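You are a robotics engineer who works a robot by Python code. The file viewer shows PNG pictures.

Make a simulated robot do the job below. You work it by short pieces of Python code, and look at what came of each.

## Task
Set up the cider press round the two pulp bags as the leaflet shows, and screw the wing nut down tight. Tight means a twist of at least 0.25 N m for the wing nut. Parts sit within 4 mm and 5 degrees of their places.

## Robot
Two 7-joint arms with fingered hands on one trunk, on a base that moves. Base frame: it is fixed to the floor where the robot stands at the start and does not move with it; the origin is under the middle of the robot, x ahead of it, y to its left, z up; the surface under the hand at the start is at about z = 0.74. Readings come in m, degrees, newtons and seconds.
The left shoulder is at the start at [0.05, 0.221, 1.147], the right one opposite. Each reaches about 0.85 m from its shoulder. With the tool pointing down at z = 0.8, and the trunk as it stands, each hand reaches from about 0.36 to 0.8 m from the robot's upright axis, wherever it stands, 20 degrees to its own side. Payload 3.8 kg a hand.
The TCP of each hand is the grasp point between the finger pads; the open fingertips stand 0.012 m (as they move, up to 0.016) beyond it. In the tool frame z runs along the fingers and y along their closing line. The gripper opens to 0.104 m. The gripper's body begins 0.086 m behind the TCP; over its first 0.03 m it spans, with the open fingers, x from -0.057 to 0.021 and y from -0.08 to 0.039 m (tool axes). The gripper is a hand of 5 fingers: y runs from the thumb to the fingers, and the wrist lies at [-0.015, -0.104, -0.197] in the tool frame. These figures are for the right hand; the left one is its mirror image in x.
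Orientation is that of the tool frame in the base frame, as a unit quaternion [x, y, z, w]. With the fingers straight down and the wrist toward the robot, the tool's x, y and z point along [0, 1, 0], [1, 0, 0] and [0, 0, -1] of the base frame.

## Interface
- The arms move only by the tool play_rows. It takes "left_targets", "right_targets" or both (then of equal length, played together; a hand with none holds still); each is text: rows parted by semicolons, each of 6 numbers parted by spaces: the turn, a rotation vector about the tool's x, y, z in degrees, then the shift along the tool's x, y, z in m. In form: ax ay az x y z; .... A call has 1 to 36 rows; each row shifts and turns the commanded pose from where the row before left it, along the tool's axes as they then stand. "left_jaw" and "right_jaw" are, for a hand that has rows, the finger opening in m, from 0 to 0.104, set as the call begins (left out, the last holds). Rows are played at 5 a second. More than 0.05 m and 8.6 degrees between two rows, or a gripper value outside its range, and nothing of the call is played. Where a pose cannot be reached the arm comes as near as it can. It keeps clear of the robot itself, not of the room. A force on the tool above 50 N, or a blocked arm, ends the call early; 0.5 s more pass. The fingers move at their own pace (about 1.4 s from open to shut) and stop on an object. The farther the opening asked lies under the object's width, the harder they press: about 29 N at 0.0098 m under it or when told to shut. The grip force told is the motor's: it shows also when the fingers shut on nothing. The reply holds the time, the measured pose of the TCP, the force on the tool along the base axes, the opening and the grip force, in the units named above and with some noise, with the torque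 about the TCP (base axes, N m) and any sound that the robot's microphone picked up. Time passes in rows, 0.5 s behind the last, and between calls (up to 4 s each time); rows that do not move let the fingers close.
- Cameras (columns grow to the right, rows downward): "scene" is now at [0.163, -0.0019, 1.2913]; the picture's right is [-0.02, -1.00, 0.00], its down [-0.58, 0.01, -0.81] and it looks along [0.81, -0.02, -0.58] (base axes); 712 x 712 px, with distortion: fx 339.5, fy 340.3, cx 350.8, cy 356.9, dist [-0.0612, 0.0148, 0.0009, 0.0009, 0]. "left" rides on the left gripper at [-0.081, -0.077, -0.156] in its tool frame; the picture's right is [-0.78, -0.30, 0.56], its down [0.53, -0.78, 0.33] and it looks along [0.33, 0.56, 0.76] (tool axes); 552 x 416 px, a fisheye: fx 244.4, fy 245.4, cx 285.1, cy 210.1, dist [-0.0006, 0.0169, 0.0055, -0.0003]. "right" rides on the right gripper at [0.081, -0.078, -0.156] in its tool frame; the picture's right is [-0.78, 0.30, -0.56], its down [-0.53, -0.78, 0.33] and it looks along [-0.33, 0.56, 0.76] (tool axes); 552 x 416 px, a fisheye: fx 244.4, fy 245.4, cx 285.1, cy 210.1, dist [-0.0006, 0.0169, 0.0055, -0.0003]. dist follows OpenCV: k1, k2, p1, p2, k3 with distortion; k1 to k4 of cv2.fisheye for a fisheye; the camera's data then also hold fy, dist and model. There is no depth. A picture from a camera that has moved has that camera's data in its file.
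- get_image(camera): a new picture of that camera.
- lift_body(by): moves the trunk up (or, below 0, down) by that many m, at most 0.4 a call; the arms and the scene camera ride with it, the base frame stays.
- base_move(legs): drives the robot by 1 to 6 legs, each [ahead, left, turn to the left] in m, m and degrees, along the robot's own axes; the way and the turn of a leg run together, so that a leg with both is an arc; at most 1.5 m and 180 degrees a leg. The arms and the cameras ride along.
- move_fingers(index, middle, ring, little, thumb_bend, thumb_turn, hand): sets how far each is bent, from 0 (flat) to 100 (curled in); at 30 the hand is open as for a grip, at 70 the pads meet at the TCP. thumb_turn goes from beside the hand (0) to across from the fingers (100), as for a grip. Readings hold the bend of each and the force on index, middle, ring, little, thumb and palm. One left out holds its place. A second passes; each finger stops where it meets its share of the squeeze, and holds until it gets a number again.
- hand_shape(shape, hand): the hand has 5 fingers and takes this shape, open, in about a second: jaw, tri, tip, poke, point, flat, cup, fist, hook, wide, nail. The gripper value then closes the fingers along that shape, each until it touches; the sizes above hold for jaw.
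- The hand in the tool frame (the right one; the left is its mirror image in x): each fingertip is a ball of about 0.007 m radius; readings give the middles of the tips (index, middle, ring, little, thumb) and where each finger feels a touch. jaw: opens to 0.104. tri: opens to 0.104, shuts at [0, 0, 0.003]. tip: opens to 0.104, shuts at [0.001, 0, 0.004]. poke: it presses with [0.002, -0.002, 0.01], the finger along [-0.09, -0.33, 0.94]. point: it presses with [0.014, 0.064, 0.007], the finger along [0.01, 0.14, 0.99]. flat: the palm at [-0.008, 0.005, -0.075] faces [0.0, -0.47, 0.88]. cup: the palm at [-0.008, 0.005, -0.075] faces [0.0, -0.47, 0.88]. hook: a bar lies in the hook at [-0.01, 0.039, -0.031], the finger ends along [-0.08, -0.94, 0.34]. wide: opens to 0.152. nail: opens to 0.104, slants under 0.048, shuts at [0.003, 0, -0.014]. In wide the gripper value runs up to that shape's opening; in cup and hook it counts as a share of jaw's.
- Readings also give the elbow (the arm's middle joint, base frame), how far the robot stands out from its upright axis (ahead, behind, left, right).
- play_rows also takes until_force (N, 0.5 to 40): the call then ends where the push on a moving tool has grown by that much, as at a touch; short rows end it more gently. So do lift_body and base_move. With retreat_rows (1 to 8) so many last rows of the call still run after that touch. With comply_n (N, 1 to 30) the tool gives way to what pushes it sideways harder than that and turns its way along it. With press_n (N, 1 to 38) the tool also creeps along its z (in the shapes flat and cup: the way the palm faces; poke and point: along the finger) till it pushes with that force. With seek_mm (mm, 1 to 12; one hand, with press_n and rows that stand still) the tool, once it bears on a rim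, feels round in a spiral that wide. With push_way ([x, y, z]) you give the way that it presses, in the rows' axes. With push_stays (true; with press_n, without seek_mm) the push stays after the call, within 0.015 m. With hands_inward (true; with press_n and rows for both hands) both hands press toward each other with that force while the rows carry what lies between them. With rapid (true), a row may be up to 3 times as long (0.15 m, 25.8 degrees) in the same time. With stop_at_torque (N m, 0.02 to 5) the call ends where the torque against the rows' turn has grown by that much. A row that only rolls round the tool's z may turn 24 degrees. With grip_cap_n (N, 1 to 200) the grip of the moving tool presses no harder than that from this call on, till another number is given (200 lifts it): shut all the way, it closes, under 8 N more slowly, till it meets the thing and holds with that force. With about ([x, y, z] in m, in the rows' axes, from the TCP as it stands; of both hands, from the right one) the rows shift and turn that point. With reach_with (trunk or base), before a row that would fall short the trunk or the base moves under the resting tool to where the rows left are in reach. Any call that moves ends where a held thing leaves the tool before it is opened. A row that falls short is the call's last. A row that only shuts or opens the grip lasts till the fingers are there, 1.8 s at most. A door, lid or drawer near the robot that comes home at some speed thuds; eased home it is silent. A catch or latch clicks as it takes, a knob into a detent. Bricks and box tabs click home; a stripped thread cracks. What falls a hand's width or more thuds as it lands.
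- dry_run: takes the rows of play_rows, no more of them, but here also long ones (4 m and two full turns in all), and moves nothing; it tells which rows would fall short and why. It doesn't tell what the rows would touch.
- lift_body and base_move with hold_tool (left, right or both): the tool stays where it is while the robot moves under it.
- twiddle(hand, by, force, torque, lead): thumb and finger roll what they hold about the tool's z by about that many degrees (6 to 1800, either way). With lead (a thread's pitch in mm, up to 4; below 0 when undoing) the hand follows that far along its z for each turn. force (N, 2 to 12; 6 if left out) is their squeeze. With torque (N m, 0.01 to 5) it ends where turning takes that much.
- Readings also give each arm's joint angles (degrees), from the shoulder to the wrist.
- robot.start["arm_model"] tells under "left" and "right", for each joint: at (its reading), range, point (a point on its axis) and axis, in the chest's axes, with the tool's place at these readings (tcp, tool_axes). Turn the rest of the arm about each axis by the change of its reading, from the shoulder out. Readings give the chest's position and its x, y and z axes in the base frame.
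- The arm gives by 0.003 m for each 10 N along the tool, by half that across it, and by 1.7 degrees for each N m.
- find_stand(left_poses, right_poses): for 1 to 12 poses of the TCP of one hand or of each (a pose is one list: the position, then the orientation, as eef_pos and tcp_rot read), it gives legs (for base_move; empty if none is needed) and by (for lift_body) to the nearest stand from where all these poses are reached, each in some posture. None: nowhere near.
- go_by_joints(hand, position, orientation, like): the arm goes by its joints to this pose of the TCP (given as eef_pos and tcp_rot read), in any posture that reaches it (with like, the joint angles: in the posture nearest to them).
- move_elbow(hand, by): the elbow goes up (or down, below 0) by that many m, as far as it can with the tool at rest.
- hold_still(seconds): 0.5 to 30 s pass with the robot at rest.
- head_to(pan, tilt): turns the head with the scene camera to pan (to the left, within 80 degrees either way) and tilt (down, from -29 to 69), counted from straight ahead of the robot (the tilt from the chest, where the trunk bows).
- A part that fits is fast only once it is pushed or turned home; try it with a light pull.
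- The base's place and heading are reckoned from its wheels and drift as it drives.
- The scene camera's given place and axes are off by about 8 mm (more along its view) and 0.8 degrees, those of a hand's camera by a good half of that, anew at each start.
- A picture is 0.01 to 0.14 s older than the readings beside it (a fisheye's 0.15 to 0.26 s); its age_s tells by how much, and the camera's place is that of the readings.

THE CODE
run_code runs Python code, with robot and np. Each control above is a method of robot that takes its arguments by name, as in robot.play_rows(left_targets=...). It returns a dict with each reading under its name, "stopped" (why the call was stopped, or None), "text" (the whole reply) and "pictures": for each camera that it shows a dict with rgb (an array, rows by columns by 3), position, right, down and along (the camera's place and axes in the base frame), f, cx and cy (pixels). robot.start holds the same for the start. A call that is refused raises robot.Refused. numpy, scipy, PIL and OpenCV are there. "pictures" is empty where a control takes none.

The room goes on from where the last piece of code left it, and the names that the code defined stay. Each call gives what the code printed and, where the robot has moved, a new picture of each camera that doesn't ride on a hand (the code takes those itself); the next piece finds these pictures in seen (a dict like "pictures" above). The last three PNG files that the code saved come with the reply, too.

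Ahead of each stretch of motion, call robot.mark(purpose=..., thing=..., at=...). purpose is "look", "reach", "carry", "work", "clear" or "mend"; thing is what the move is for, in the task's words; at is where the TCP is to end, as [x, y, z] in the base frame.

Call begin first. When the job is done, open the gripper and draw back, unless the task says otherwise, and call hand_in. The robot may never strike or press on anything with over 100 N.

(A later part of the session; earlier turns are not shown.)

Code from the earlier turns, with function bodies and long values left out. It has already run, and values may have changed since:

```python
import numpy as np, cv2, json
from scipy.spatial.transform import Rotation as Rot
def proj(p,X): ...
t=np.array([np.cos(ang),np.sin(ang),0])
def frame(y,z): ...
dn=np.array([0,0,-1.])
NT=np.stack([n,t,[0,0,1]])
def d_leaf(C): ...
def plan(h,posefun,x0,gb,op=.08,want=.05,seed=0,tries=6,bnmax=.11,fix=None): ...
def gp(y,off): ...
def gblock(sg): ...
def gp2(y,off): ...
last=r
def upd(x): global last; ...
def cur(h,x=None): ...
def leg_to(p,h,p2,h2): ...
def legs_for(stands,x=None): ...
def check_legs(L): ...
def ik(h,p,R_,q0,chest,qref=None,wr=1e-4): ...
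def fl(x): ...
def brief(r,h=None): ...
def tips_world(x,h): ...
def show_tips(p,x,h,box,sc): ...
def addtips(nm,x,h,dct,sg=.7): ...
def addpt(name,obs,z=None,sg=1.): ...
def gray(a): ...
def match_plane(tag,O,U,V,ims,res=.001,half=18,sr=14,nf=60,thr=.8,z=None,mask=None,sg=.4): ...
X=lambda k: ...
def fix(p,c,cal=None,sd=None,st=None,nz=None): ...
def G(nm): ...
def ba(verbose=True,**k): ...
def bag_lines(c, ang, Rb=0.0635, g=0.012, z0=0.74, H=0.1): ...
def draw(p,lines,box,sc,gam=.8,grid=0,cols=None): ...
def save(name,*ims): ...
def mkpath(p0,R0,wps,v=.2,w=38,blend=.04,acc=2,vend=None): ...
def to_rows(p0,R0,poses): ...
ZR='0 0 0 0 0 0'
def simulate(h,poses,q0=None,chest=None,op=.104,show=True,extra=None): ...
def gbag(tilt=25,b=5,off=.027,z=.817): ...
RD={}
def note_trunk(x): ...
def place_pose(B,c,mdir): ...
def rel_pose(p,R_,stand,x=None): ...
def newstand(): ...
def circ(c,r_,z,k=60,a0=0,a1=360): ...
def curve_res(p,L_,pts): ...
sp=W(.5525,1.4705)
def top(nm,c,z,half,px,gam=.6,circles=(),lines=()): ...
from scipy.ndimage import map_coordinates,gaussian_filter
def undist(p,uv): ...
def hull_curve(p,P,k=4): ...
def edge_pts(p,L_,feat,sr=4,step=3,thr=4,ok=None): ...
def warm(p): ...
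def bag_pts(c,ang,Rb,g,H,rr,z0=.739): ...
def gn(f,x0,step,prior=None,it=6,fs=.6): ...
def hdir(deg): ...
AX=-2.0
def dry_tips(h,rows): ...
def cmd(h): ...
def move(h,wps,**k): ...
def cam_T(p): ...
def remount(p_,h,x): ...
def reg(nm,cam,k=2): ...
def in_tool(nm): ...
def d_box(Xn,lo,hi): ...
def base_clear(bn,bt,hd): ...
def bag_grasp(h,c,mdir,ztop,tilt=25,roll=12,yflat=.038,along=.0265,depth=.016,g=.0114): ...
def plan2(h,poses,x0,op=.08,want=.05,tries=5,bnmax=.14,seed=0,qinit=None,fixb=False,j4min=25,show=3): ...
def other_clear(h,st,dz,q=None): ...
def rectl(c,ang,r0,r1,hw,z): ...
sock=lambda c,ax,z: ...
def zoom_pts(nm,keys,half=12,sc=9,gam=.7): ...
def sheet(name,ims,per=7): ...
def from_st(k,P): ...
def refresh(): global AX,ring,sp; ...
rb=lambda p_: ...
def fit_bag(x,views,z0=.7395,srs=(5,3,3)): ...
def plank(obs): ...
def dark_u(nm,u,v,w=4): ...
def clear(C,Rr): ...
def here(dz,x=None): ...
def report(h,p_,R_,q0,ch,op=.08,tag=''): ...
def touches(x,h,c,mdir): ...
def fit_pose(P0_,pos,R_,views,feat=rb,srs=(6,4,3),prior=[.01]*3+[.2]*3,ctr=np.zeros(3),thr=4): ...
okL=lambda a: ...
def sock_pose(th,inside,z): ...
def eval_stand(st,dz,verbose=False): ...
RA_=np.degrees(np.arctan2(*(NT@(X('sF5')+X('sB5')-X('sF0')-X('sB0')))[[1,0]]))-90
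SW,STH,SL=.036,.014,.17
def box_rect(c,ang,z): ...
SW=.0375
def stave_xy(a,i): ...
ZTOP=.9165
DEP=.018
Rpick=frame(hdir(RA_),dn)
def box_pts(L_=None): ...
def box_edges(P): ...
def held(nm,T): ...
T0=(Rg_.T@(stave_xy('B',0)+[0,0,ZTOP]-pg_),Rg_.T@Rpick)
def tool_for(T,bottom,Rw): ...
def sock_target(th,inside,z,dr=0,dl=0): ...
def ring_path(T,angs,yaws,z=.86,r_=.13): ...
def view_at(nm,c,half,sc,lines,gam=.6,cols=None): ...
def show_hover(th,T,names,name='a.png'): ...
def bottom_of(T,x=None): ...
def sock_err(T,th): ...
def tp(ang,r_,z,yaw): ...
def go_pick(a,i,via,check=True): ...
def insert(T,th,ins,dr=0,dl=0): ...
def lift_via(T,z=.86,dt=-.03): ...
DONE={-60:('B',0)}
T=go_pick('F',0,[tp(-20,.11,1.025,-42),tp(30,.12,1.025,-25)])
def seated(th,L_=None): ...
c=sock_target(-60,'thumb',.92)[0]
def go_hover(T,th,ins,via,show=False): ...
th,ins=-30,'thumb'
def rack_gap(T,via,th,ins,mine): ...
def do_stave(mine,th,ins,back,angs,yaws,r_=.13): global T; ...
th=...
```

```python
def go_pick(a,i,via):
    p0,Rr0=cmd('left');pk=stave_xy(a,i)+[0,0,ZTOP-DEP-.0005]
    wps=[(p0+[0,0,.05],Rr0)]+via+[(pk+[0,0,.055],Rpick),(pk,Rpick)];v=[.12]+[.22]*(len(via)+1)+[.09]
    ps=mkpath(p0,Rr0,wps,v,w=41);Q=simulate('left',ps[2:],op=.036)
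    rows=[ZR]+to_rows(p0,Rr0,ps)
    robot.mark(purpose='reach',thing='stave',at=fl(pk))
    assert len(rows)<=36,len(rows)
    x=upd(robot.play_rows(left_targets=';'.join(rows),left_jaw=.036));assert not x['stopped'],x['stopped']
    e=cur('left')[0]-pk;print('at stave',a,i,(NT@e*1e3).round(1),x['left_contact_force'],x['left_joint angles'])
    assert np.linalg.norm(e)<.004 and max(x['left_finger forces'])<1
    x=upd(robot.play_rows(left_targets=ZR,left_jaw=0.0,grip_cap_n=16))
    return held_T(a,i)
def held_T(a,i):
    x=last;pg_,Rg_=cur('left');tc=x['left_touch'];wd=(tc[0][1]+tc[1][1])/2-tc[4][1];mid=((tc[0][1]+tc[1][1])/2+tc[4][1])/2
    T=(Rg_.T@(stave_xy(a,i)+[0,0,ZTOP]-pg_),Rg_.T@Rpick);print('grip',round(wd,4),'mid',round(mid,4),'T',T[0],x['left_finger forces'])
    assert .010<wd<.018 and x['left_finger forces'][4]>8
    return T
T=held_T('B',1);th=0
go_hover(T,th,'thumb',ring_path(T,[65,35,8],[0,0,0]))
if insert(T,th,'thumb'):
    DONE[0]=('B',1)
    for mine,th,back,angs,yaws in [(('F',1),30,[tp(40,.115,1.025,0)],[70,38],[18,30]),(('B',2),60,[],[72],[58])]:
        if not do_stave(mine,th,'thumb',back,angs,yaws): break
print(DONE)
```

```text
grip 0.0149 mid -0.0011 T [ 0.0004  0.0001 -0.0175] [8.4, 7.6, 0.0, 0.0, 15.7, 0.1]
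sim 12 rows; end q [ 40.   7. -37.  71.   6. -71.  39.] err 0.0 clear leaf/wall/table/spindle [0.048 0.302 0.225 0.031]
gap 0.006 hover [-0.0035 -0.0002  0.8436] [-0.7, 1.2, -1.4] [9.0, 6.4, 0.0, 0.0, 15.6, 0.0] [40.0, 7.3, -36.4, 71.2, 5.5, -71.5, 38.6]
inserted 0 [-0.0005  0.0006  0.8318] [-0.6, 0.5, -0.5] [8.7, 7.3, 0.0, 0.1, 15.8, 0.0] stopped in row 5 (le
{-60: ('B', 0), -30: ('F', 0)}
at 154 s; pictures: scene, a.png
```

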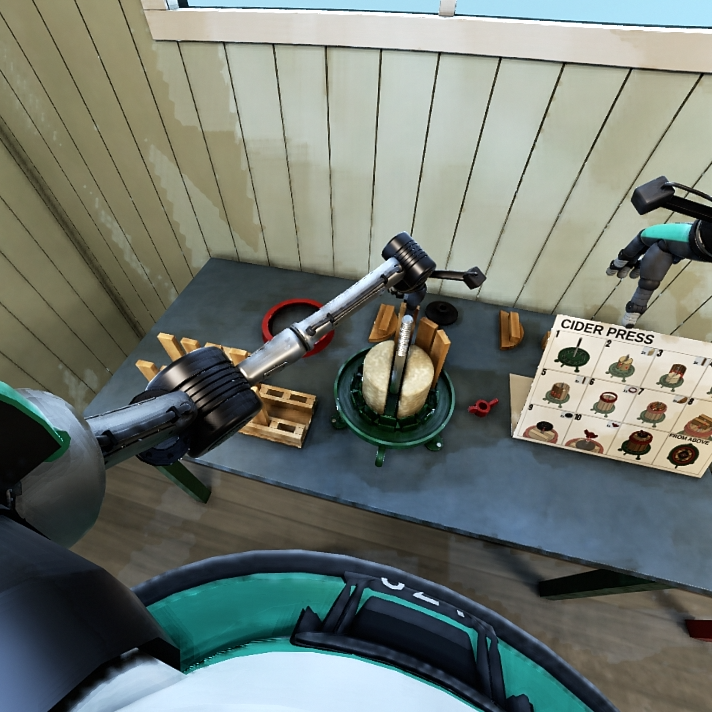

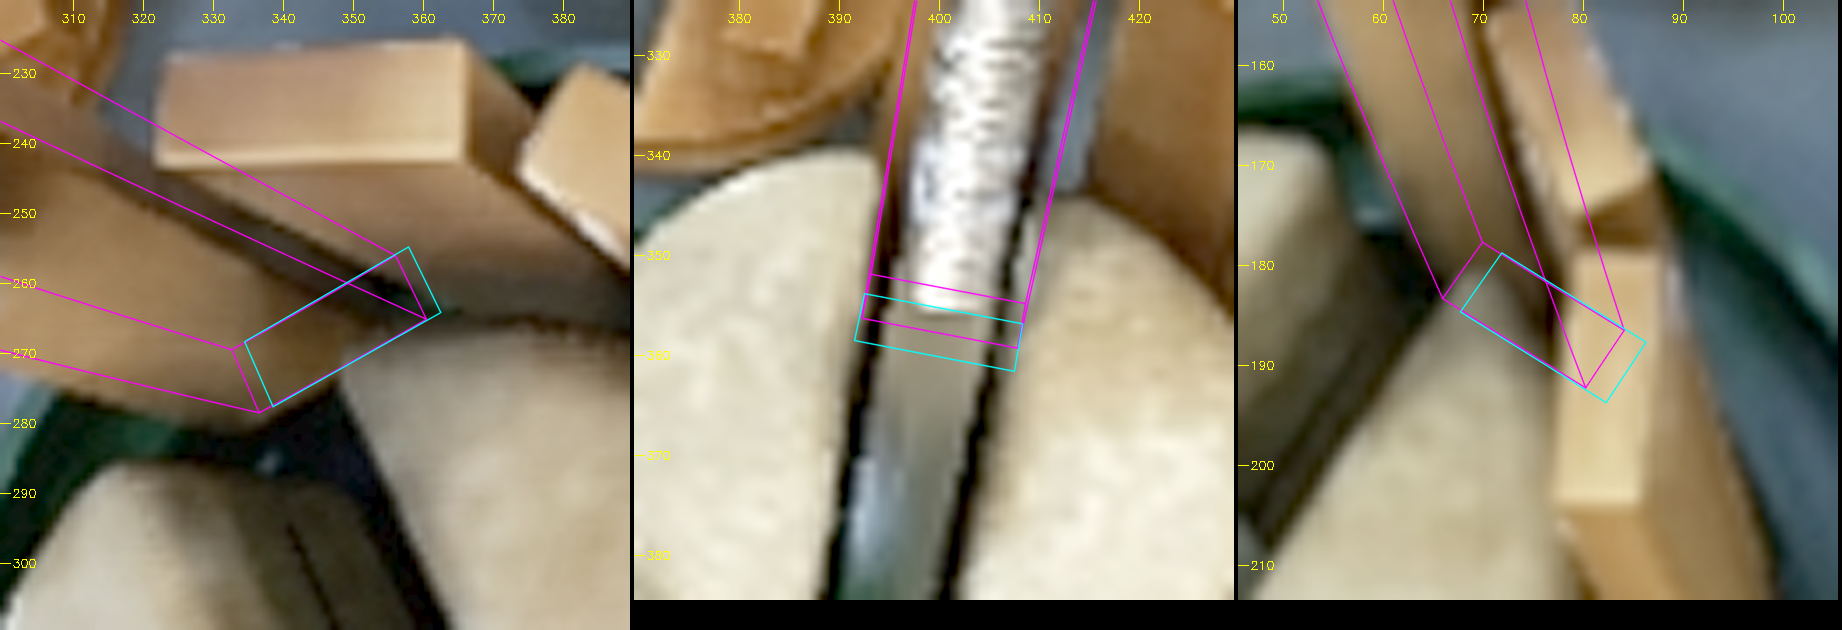

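```python
def edge_offsets(p_,A,B,us,sr=6,side=None):
    """offset (px) of the strongest colour step across the projected edge A-B at shares us"""
    im=cv2.GaussianBlur(np.log(p_['rgb'].astype(np.float32)+10),(0,0),.6);o_=np.arange(-sr,sr+.01,.25);out=[]
    for u in us:
        a,b=proj(p_,[A+(B-A)*(u-.01),A+(B-A)*(u+.01)]);c=(b-a)/np.linalg.norm(b-a);nr=np.array([-c[1],c[0]]);q=(a+b)/2
        pr=np.stack([np.mean([map_coordinates(im[...,ch],[q[1]+o_*nr[1]+k*c[1],q[0]+o_*nr[0]+k*c[0]],order=1) for k in (-1.5,-.5,.5,1.5)],0) for ch in range(3)],1)
        g=np.linalg.norm(np.gradient(pr,axis=0),axis=1)*4;out.append((q,nr,g))
    return o_,out
def fit_inhand(nm,T,show=None):
    p_=in_tool(nm);us=np.linspace(.22,.96,20)
    def corners(dy0,dy1,dx1=0):
        P=box_pts()@T[1].T+T[0];P=P.copy();P[0::2,1]+=dy0;P[1::2,1]+=dy1;P[1::2,0]+=dx1;return P
    E3=[(4,5),(2,3),(0,1)] # (+x,-y), (-x,+y), (-x,-y)
    P=corners(0,0);prof=[edge_offsets(p_,P[i],P[j],us,sr=9) for i,j in E3];best=[]
    J=[]
    for (i,j),(o_,L_) in zip(E3,prof):
        a=proj(p_,[P[i]+(P[j]-P[i])*u for u in us]);b=proj(p_,[P[i]+(P[j]-P[i])*u+[0,.001,0] for u in us]);J.append([float((b_-a_)@l[1]) for a_,b_,l in zip(a,b,L_)])
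    d0=np.arange(-3,3.01,.2);d1=np.arange(-9,9.01,.2);S=np.zeros((len(d0),len(d1)))
    for e,((o_,L_),Jk) in enumerate(zip(prof,J)):
        for u,l,j in zip(us,L_,Jk):
            S+=np.minimum(np.interp((d0[:,None]*(1-u)+d1[None]*u)*j,o_,l[2],left=0,right=0),.25)**.7*(1 if e<2 else .7)
    S-=.25*(d0[:,None]+.5)**2
    i,j=np.unravel_index(S.argmax(),S.shape);dy0,dy1=d0[i]/1e3,d1[j]/1e3
    T2=(T[0]+[0,dy0,0],Rot.from_rotvec([-(dy1-dy0)/SL,0,0]).as_matrix()@T[1]);print('in hand: top dy',round(dy0*1e3,1),'foot dy',round(dy1*1e3,1),'score',S.max().round(1))
    return T2
reg('Ld','left',2);reg('Rd','right',2)
T2=fit_inhand('Ld',T);fit_inhand('Lc',T0)
save('a.png',draw(G('Ld'),box_edges(held('Ld',T2)),(240,200,385,310),8,grid=10),view_at('Rd',sock_target(0,'thumb',.9)[0],45,8,box_edges(held('Rd',T2))))
```

```text
in hand: top dy -1.6 foot dy -8.0 score 16.8
in hand: top dy 0.2 foot dy -0.0 score 19.6
at 154 s; pictures: a.png
```

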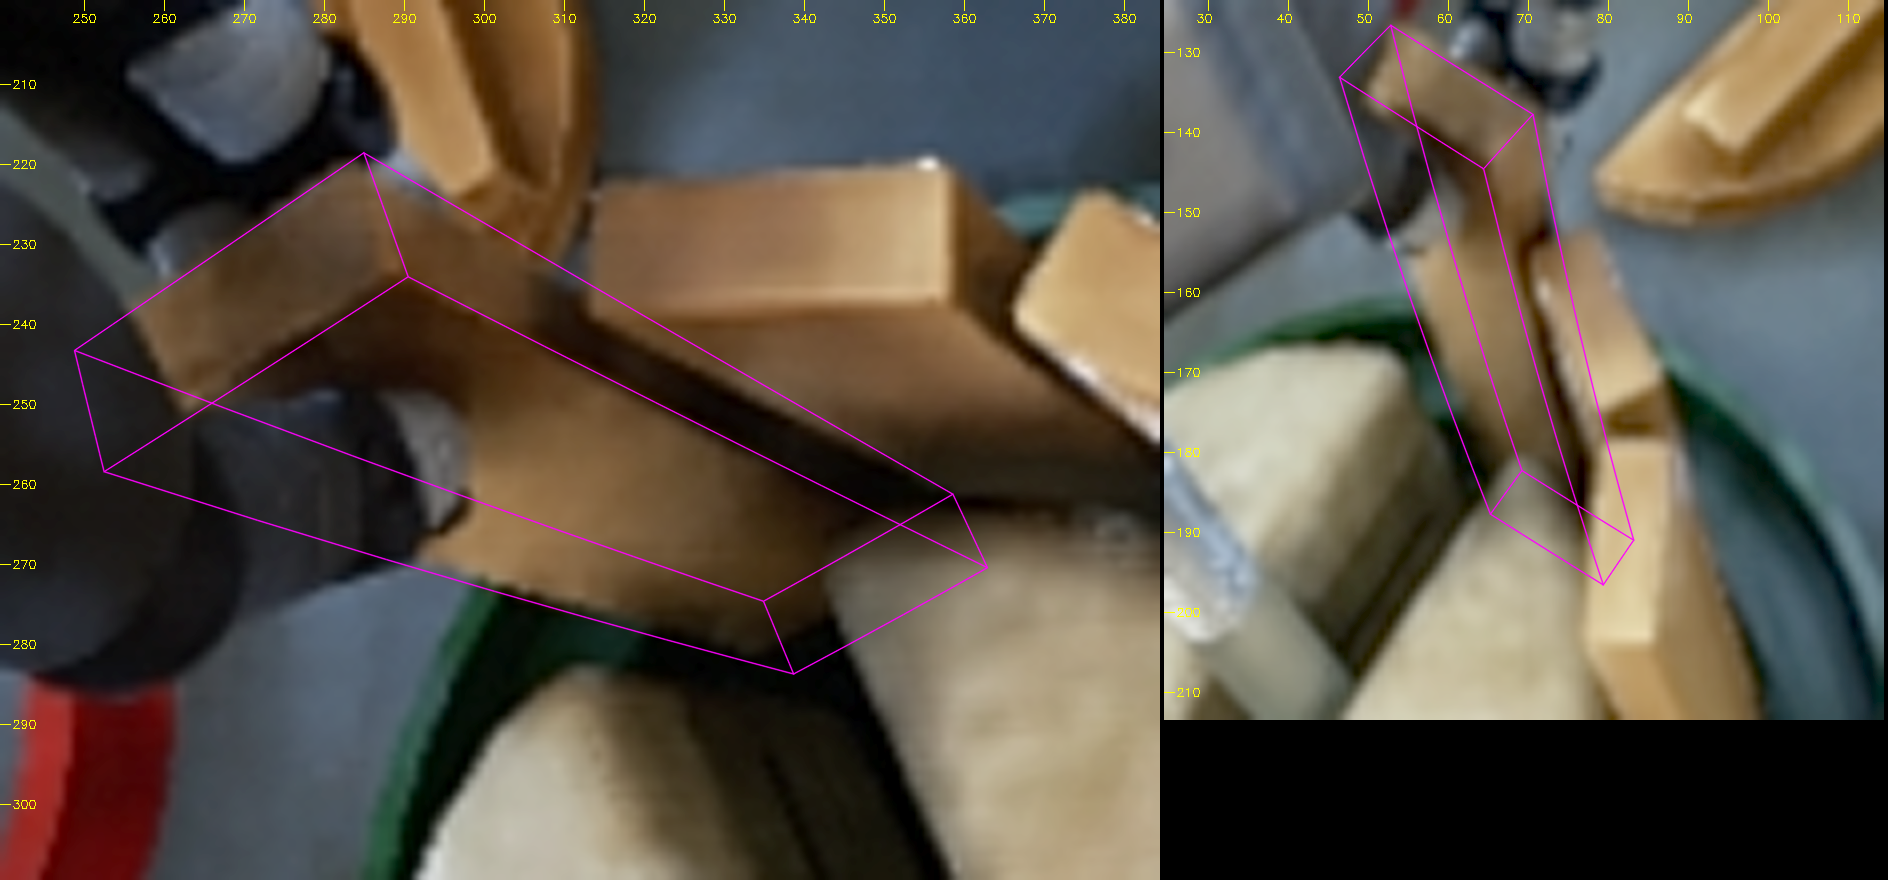

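```python
def fit_inhand(names,T,rng_=10,verbose=True,wts=None):
    """4 numbers: x, y of the top and of the foot in the tool frame; the other cameras may each be offset"""
    p_t,R_t=cur('left',RD[names[0]]);P=(box_pts()@T[1].T+T[0])@R_t.T+p_t;ex,ey=R_t[:,0],R_t[:,1]
    items=[]
    for nm in names:
        p_=G(nm);cam=R_t.T@(p_['position']-p_t);vis=lambda ax,sg:cam[ax]*sg>0.02
        idx=lambda sx,sy,k:(4 if sx>0 else 0)+(2 if sy>0 else 0)+k
        ed=[]
        for sx in (-1,1):
            for sy in (-1,1):
                if vis(0,sx) or vis(1,sy): ed.append((idx(sx,sy,0),idx(sx,sy,1),np.linspace(.22,.96,16),1 if vis(0,sx)!=vis(1,sy) else .6))
        for sy in (-1,1):
            if vis(1,sy): ed.append((idx(-1,sy,1),idx(1,sy,1),np.linspace(.15,.85,8),1.5))
        for sx in (-1,1):
            if vis(0,sx): ed.append((idx(sx,-1,1),idx(sx,1,1),np.linspace(.35,.65,2),1.5))
        if nm[0]=='L': ed+=[(0,2,np.linspace(.25,.75,4),1),(2,6,np.linspace(.1,.6,5),1),(0,4,np.linspace(.1,.6,5),1)]
        for i,j,us,w_ in ed:
            o_,L_=edge_offsets(p_,P[i],P[j],us,sr=10)
            for u,l in zip(us,L_):
                Xp=P[i]+(P[j]-P[i])*u;s_=((Xp-P[0])@(P[1]-P[0]))/SL**2;a,b,c=proj(p_,[Xp,Xp+ex*.001,Xp+ey*.001])
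                items.append((nm,s_,(b-a)@l[1],(c-a)@l[1],np.minimum(l[2],.25)**.7*w_*(1 if nm[0]=='L' else .6)))
    o_=np.arange(-10,10.01,.25);G_=np.array([it[4] for it in items]);s_=np.array([it[1] for it in items]);jx=np.array([it[2] for it in items]);jy=np.array([it[3] for it in items])
    def score(Z):
        off=(Z[:,[0]]*(1-s_)+Z[:,[2]]*s_)*jx+(Z[:,[1]]*(1-s_)+Z[:,[3]]*s_)*jy
        k=np.clip((off+10)*4,0,79.999);k0=k.astype(int);fr=k-k0;ii=np.arange(len(s_))
        return (G_[ii,k0]*(1-fr)+G_[ii,k0+1]*fr).sum(1)-.15*(Z[:,0]**2+Z[:,1]**2)-.005*(Z[:,2]**2+Z[:,3]**2)
    g=np.arange(-2.5,2.6,.5);h_=np.arange(-rng_,rng_+.1,1.)
    Z=np.stack(np.meshgrid(g,g,h_,h_,indexing='ij'),-1).reshape(-1,4);S=np.concatenate([score(Z[i:i+5000]) for i in range(0,len(Z),5000)]);z=Z[S.argmax()]
    f_=np.arange(-.75,.76,.25);Z=z+np.stack(np.meshgrid(f_*.6,f_*.6,f_,f_,indexing='ij'),-1).reshape(-1,4);S=score(Z);z=Z[S.argmax()]
    if verbose: print('in hand',names,'top',z[:2].round(1),'foot',z[2:].round(1),'score',S.max().round(1))
    z=z/1e3
    return (T[0]+[z[0],z[1],0],Rot.from_rotvec([-(z[3]-z[1])/SL,(z[2]-z[0])/SL,0]).as_matrix()@T[1])
reg('Pd','scene',2)
fit_inhand(['Lc'],T0);fit_inhand(['Lc','P18'],T0)
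fit_inhand(['Ld'],T);T2=fit_inhand(['Ld','Pd','Rd'],T)
c=sock_target(0,'thumb',.92)[0]
save('a.png',draw(G('Ld'),box_edges(held('Ld',T2)),(240,200,385,310),6,grid=10),view_at('Rd',c,42,6,box_edges(held('Rd',T2))),view_at('Pd',c,36,7,box_edges(held('Pd',T2))))
```

```text
in hand ['Lc'] top [0.2 1.2] foot [0.8 1. ] score 24.6
in hand ['Lc', 'P18'] top [0.3 1.2] foot [1. 1.] score 37.4
in hand ['Ld'] top [ 1.5 -0.8] foot [8. 0.] score 23.3
in hand ['Ld', 'Pd', 'Rd'] top [ 0.  -0.8] foot [ 5.  -1.8] score 39.7
at 154 s; pictures: a.png
```

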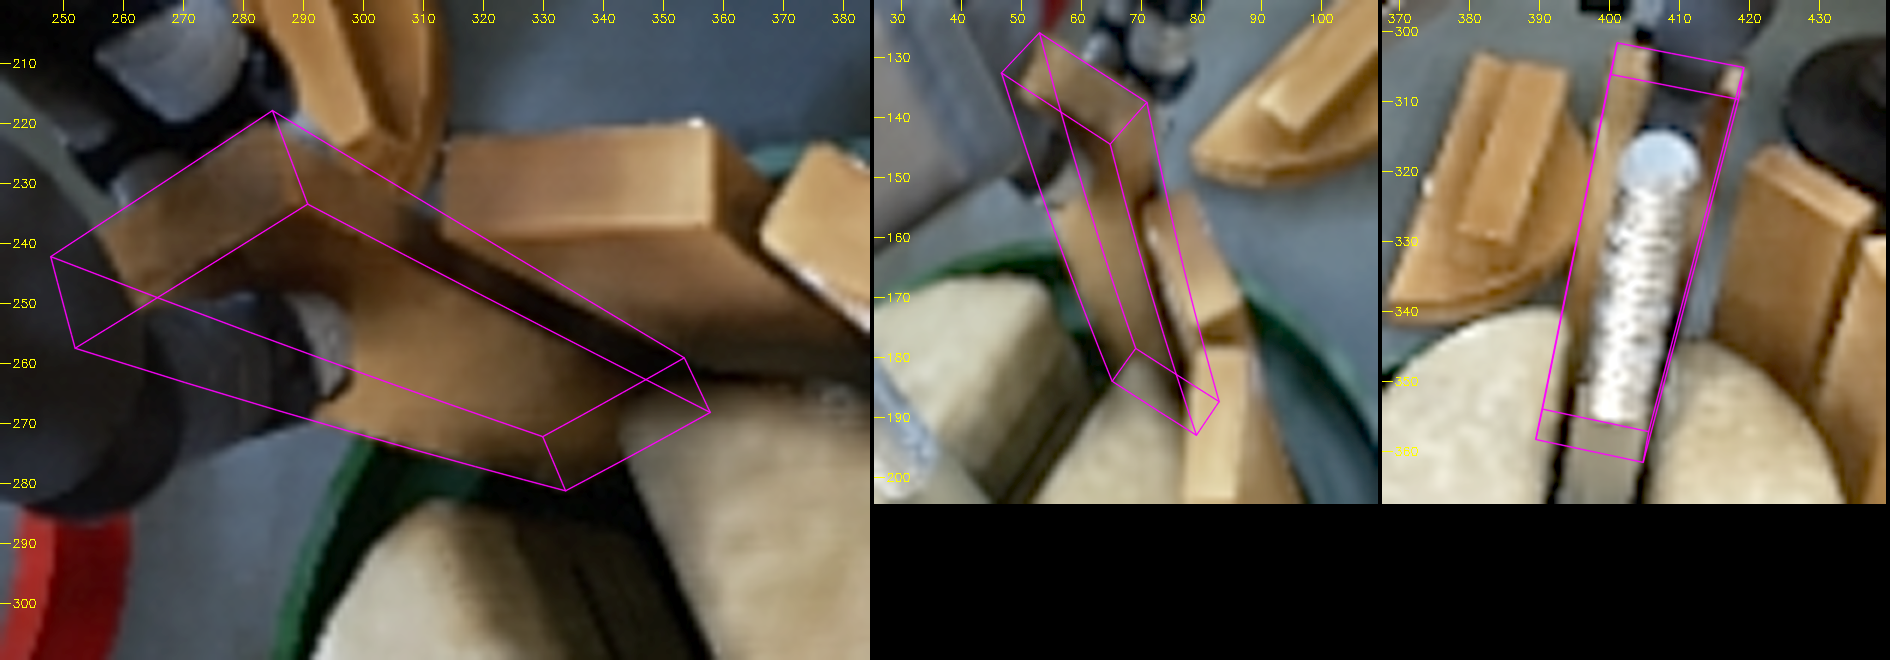

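```python
def T_shift(T,top,foot):
    z=np.r_[top,foot]/1e3;return (T[0]+[z[0],z[1],0],Rot.from_rotvec([-(z[3]-z[1])/SL,(z[2]-z[0])/SL,0]).as_matrix()@T[1])
T=T_shift(T,[.5,-.8],[6,-1.3])
p0,Rr0=cmd('left')
robot.mark(purpose='mend',thing='stave',at=fl(tool_for(T,*sock_target(0,'thumb',.809))[0]))
r=move('left',[(p0+[0,0,.005],Rr0),tool_for(T,*sock_target(0,'thumb',.838))],v=.03,w=8,acc=1,quiet=True)
ok=insert(T,0,'thumb')
```

```text
inserted 0 [-0.0006 -0.0002  0.8086] [0.7, 0.1, -0.3] [8.5, 7.4, 0.0, 0.0, 16.0, 0.1] stopped in row 8 (le
at 158 s; pictures: scene
```

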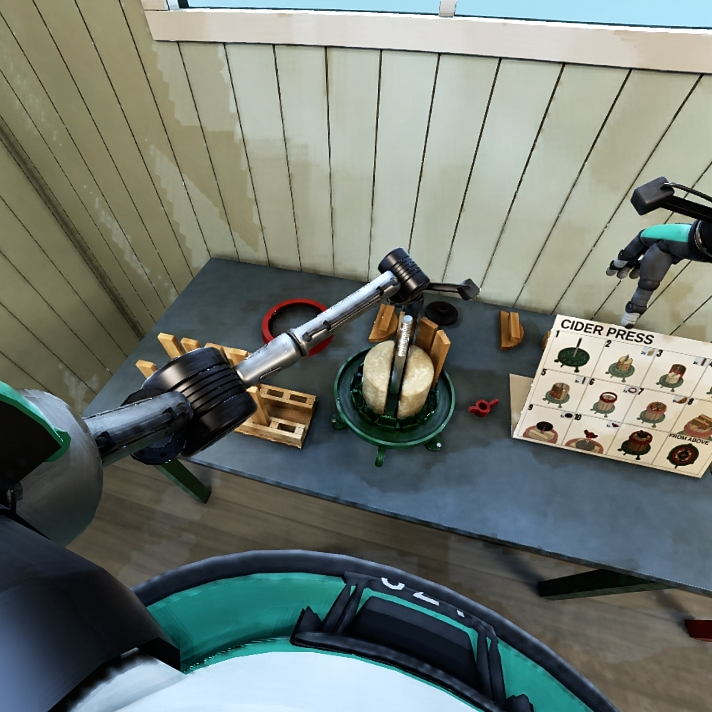

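```python
DONE[0]=('B',1)
def stave_gap(T,ps,mine):
    gp=gr=9;pts=np.array([[x*SW/2,y*STH/2,z] for x in (-1,0,1) for y in (-1,1) for z in (SL*.5,SL)])@T[1].T+T[0]
    for p_,R_ in ps:
        P=pts@R_.T+p_
        for k in DONE:
            loc=np.stack([(P-sp)@hdir(AX+k)-.0885,(P-sp)@hdir(AX+k+90),P[:,2]],1);gp=min(gp,d_box(loc,[-STH/2,-SW/2,.8],[STH/2,SW/2,.98]).min())
        if P[:,2].min()<.92: gp=min(gp,np.linalg.norm((P-sp)[:,:2],axis=1).min()-.0755)
        for k in [(a,i) for a in 'FB' for i in range(6) if (a,i) not in DONE.values() and (a,i)!=mine]:
            c_=stave_xy(*k);loc=np.stack([(P-c_)@hdir(RA_),(P-c_)@hdir(RA_+90),P[:,2]],1);gr=min(gr,d_box(loc,[-STH/2,-SW/2,.74],[STH/2,SW/2,.917]).min())
    return round(gp,4),round(gr,4)
def carry_stave(mine,th,ins,look,angs,yaws,r_=.13,pre=[]):
    global T
    p0,Rr0=cmd('left');tg=tool_for(T,*sock_target(th,ins,.843))
    wps=[(p0+[0,0,.072],Rr0)]+pre+[tool_for(T,sp+hdir(AX+look[0])*look[1]+[0,0,.858],frame(hdir(AX+look[2]),dn))];v=[.12]+[.2]*(len(wps)-1)
    ps=mkpath(p0,Rr0,wps,v,w=41);simulate('left',ps[4:],op=.014);g=stave_gap(T,ps,mine);assert g[0]>.015 and g[1]>.012,g
    robot.mark(purpose='carry',thing='stave',at=fl(tg[0]-[0,0,.034]))
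    x=move('left',wps,v=v,w=41,start=(p0,Rr0),quiet=True);assert not x['stopped'],x['stopped']
    reg('Lk','left',1);reg('Pk','scene',1)
    Ta=fit_inhand(['Lk'],T);T=fit_inhand(['Lk','Pk'],T)
    VIEW.append(draw(G('Lk'),box_edges(held('Lk',T)),(250,205,375,295),4.5))
    fa,fb=[a[0]+a[1]@[0,0,SL] for a in (Ta,T)];assert np.linalg.norm(fa-fb)<.0035,(fa,fb)
    return finish_stave(mine,th,ins,angs,yaws,r_)
def finish_stave(mine,th,ins,angs,yaws,r_=.13):
    p0,Rr0=cmd('left');wps=ring_path(T,angs,yaws,r_=r_,z=.856)+[tool_for(T,*sock_target(th,ins,.841))];v=[.2]*(len(wps)-1)+[.08]
    ps=mkpath(p0,Rr0,wps,v,w=41);simulate('left',ps,op=.014);g=stave_gap(T,ps,mine);assert g[0]>.003 and g[1]>.012,g
    x=move('left',wps,v=v,w=41,start=(p0,Rr0),quiet=True);assert not x['stopped'],x['stopped']
    print('gap',g,'hover',sock_err(T,th),x['left_contact_force'],x['left_joint angles'])
    ok=insert(T,th,ins)
    if ok: DONE[th]=mine
    return ok
def do_stave(mine,th,ins,back,look,angs,yaws,**k):
    global T
    T=go_pick(*mine,back);return carry_stave(mine,th,ins,look,angs,yaws,**k)
VIEW=[]
try:
    for mine,th,back,look,angs,yaws in [(('F',1),30,[tp(40,.115,1.025,0)],(68,.138,22),[38],[30]),(('B',2),60,[],(68,.14,58),[],[])]:
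        if not do_stave(mine,th,'thumb',back,look,angs,yaws): break
finally:
    print(DONE);save('a.png',*VIEW)
```

```text
sim 14 rows; end q [-24.  51.  -6. 114.  20. -46.  39.] err 0.0 clear leaf/wall/table/spindle [-0.01   0.331  0.146  0.034]
at stave F 1 [ 0.2 -0.   0.7] [0.0, 0.2, 0.3] [-23.1, 53.6, -8.5, 114.0, 19.3, -46.0, 41.9]
grip 0.014 mid -0.0021 T [ 0.     -0.     -0.0177] [7.4, 7.3, 0.1, 0.1, 14.6, 0.0]
sim 7 rows; end q [ 30.  21. -30.  90.   2. -85.  54.] err 0.0 clear leaf/wall/table/spindle [0.047 0.371 0.225 0.086]
in hand ['Lk'] top [ 1.2 -1.4] foot [ 5.2 -2.2] score 24.4
in hand ['Lk', 'Pk'] top [ 1.2 -1.6] foot [ 4.2 -3. ] score 37.1
sim 7 rows; end q [ 39.   6. -37.  71.  -7. -85.  66.] err 0.0 clear leaf/wall/table/spindle [0.125 0.33  0.241 0.029]
gap (np.float64(0.006), np.float64(0.2014)) hover [-0.0013 -0.0005  0.8404] [0.9, -0.7, -1.0] [39.4, 6.5, -37.3, 71.2, -6.8, -84.6, 66.7]
inserted 30 [-0.0009 -0.0004  0.8084] [0.2, 0.4, 0.6] [7.9, 6.9, 0.0, 0.0, 14.6, 0.0] stopped in row 8 (le
sim 13 rows; end q [ -6.  54. -13.  95.  36. -42.  26.] err 0.0 clear leaf/wall/table/spindle [-0.008  0.348  0.146  0.034]
at stave B 2 [ 0.9 -1.1  0.2] [0.6, -0.2, -0.1] [-4.2, 56.6, -16.7, 95.2, 36.1, -40.6, 28.5]
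grip 0.0138 mid -0.0034 T [ 0.0011 -0.001  -0.0185] [8.5, 6.9, 0.0, 0.0, 15.3, 0.0]
sim 9 rows; end q [  38.   11.  -33.   76.  -10. -102.   84.] err 0.0 clear leaf/wall/table/spindle [0.043 0.367 0.221 0.077]
in hand ['Lk'] top [ 0.4 -0.7] foot [ 4.5 -1. ] score 23.7
in hand ['Lk', 'Pk'] top [-0.2 -1. ] foot [ 3.2 -2.8] score 34.2
sim 6 rows; end q [  39.    4.  -35.   70.  -14. -102.   90.] err 0.0 clear leaf/wall/table/spindle [0.11  0.367 0.241 0.028]
gap (np.float64(0.006), np.float64(0.2391)) hover [-0.0041 -0.0007  0.8403] [-0.3, 1.1, -1.0] [39.1, 3.9, -36.0, 70.1, -13.4, -102.3, 90.3]
inserted 60 [ 0.0001 -0.0013  0.8202] [-0.2, 0.8, 0.7] [7.7, 6.7, 0.1, 0.0, 14.3, 0.1] stopped in row 6 (le
{-60: ('B', 0), -30: ('F', 0), 0: ('B', 1), 30: ('F', 1)}
at 184 s; pictures: scene, a.png
```

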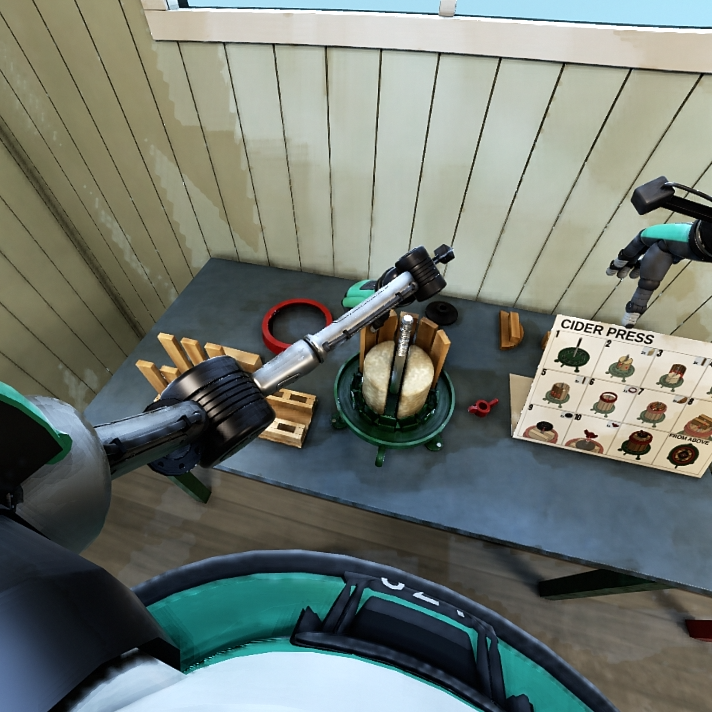

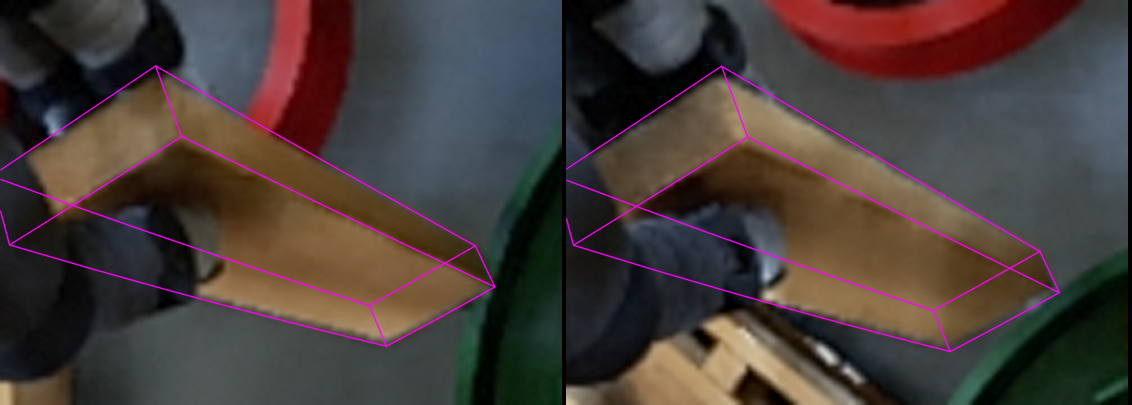

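```python
reg('Ld','left',2);reg('Pd','scene',2);reg('Rd','right',2)
fit_inhand(['Ld'],T);fit_inhand(['Ld','Pd'],T)
print(last['left_moment'],last['left_touch'])
def tops(): return [rectl(sp,AX+k,.0885-.007,.0885+.007,SW/2,.979) for k in DONE]
c=sock_target(60,'thumb',.87)[0];S=[rectl(sp,AX+k,.081,.096,.0195,.831) for k in (60,90,120)]
save('a.png',draw(G('Ld'),box_edges(held('Ld',T))+tops(),(240,190,420,330),5.5,grid=10,gam=.6),view_at('Pd',c,40,9,box_edges(held('Pd',T))+S+tops()))
```

```text
in hand ['Ld'] top [ 0.6 -0.4] foot [9.  4.8] score 18.7
in hand ['Ld', 'Pd'] top [-0.3  0. ] foot [-5.2  2.8] score 27.7
[-0.02, -0.01, 0.02] [[-0.0086, 0.0037, 0.0038], [0.0091, 0.0051, 0.004], None, None, [0.0, -0.0106, 0.003]]
at 184 s; pictures: a.png
```

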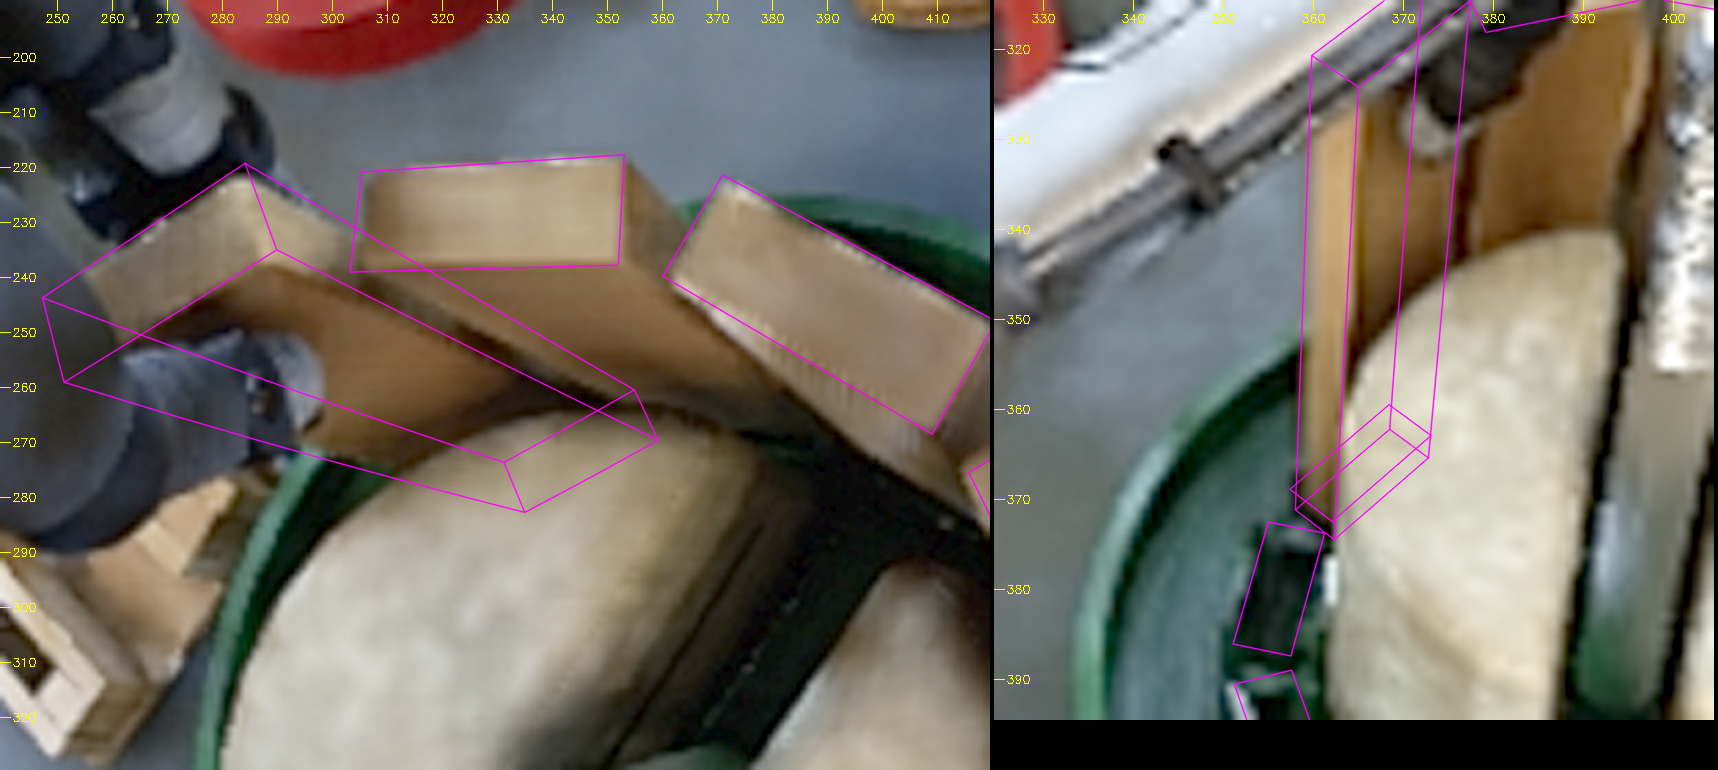

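```python
robot.mark(purpose='mend',thing='stave',at=fl(tool_for(T,*sock_target(60,'thumb',.809))[0]))
r=move('left',[tool_for(T,*sock_target(60,'thumb',.8235,-.0005,.002)),tool_for(T,*sock_target(60,'thumb',.802,-.0005,.002))],v=[.015,.025],acc=0,until_force=6)
print(sock_err(T,60))
```

```text
t 185.7 stopped stopped in row 5 (left hand): the force on the tool changed by as much as was asked; the commanded pose now lies on the row's line, as far along as the tool got base [0.0308 1.4737] -8.100000000000001 chest [1.0247, 1.0624, 1.3663]
left nt [0.6012 1.5431 0.9706] F [1.1, 1.2, 2.4] M [-0.01, 0.0, -0.05] w 0.0068 g 16.6 [7.9, 6.9, 0.1, 0.0, 14.8, 0.1] q [37.8, 3.8, -35.9, 68.0, -14.1, -99.4, 91.3]
  * left_touch [[-0.0094, 0.0038, 0.0035], [0.0087, 0.0042, 0.0037], None, None, [-0.0002, -0.0104, 0.0034]]
  * left joints allow a turn about the tool's z of [170.0, -40.0]
  * stopped in row 5 (left hand) the force on the tool changed by as much as was asked; the commanded pose now lies on the row's line, as far along as the tool got
   off target mm [ 1.8 -0.3 17.1] deg 0.34
[-0.0005  0.0008  0.8191]
at 186 s; pictures: scene
```

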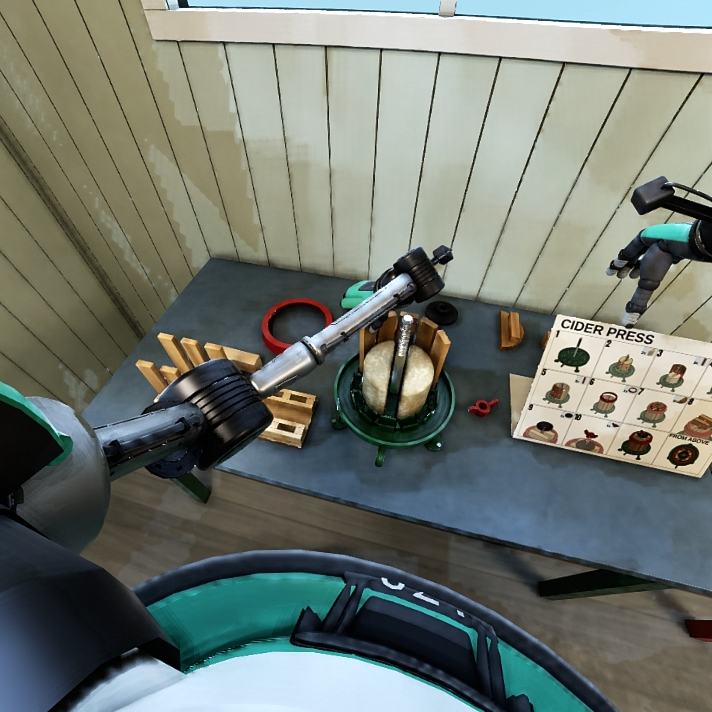

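```python
reg('Ld','left',3);reg('Pd','scene',3);reg('Rd','right',3)
save('a.png',draw(G('Lk'),[],(255,210,365,290),8,grid=10,gam=.55),draw(G('Ld'),[],(255,210,365,290),8,grid=10,gam=.55))
c=sock_target(60,'thumb',.87)[0]
save('b.png',view_at('Pd',sock_target(60,'thumb',.84)[0],22,16,[],gam=.5),view_at('Rd',c,45,8,box_edges(held('Rd',T))+tops()))
```

```text
at 186 s; pictures: a.png, b.png
```

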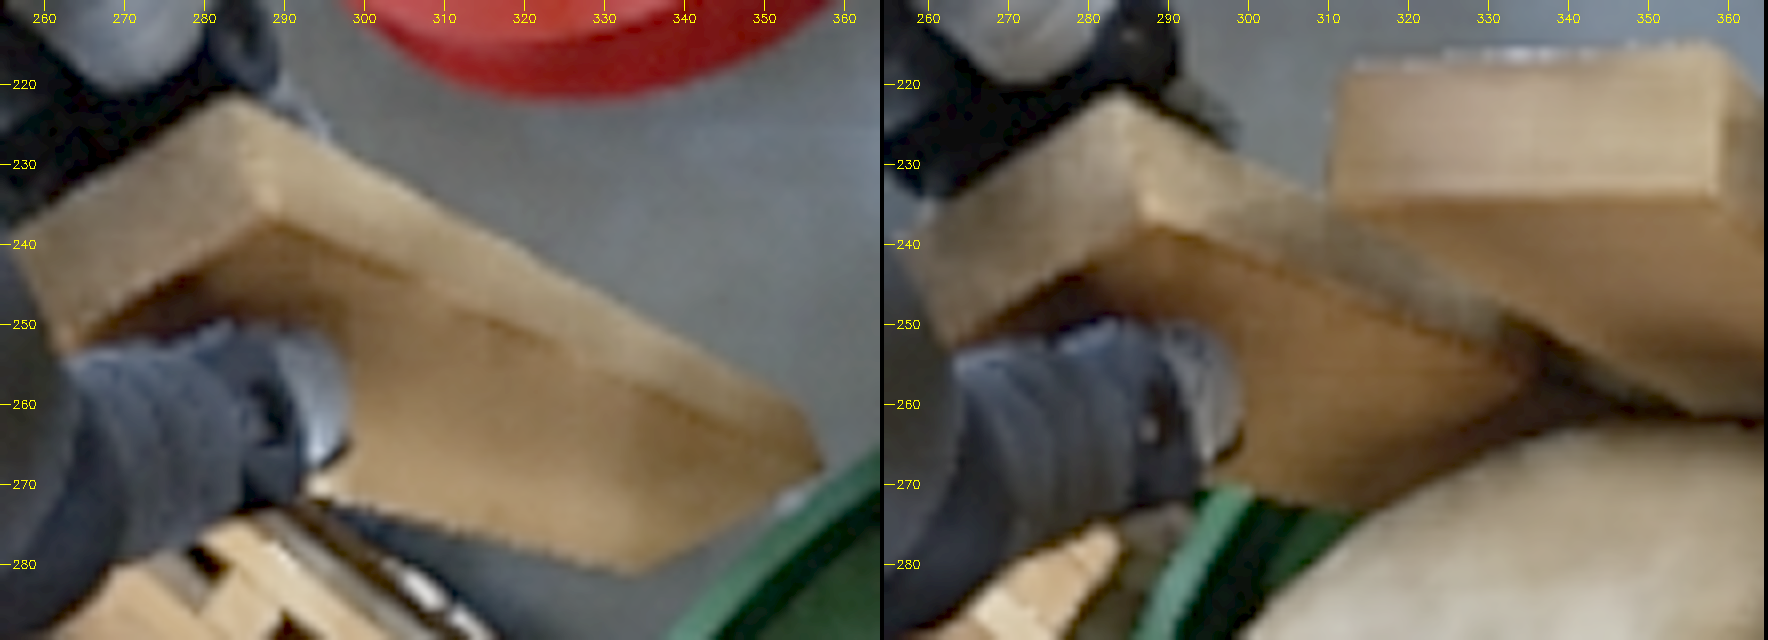

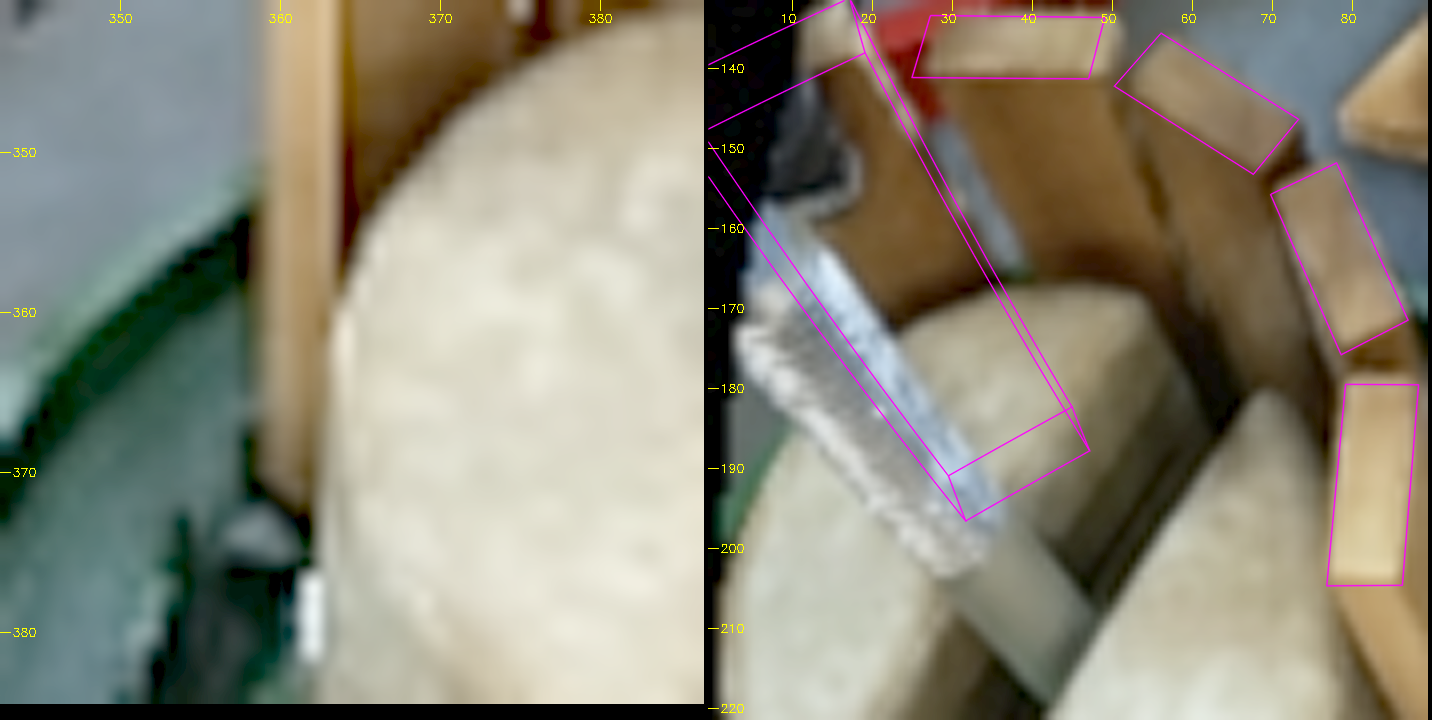

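```python
for nms in (['Ld','Pd'],['Ld','Rd'],['Ld','Pd','Rd']): T2=fit_inhand(nms,T)
T2=T_shift(T,[0,0],[-5,2])
S=[rectl(sp,AX+k,.081,.096,.0195,.82) for k in (30,60,90)]
save('a.png',draw(G('Ld'),box_edges(held('Ld',T2)),(255,210,365,290),6,grid=10,gam=.55),view_at('Pd',sock_target(60,'thumb',.86)[0],28,11,box_edges(held('Pd',T2))+S,gam=.5,cols=[(255,0,255)]*12+[(0,255,255)]*3),view_at('Rd',sock_target(60,'thumb',.92)[0],28,9,box_edges(held('Rd',T2))))
```

```text
in hand ['Ld', 'Pd'] top [-0.4 -0.5] foot [-0.2 -0.8] score 28.4
in hand ['Ld', 'Rd'] top [-0.5 -0.2] foot [-0.5 -1.8] score 28.5
in hand ['Ld', 'Pd', 'Rd'] top [-0.5 -0.4] foot [-0.5 -1.5] score 38.1
at 186 s; pictures: a.png
```

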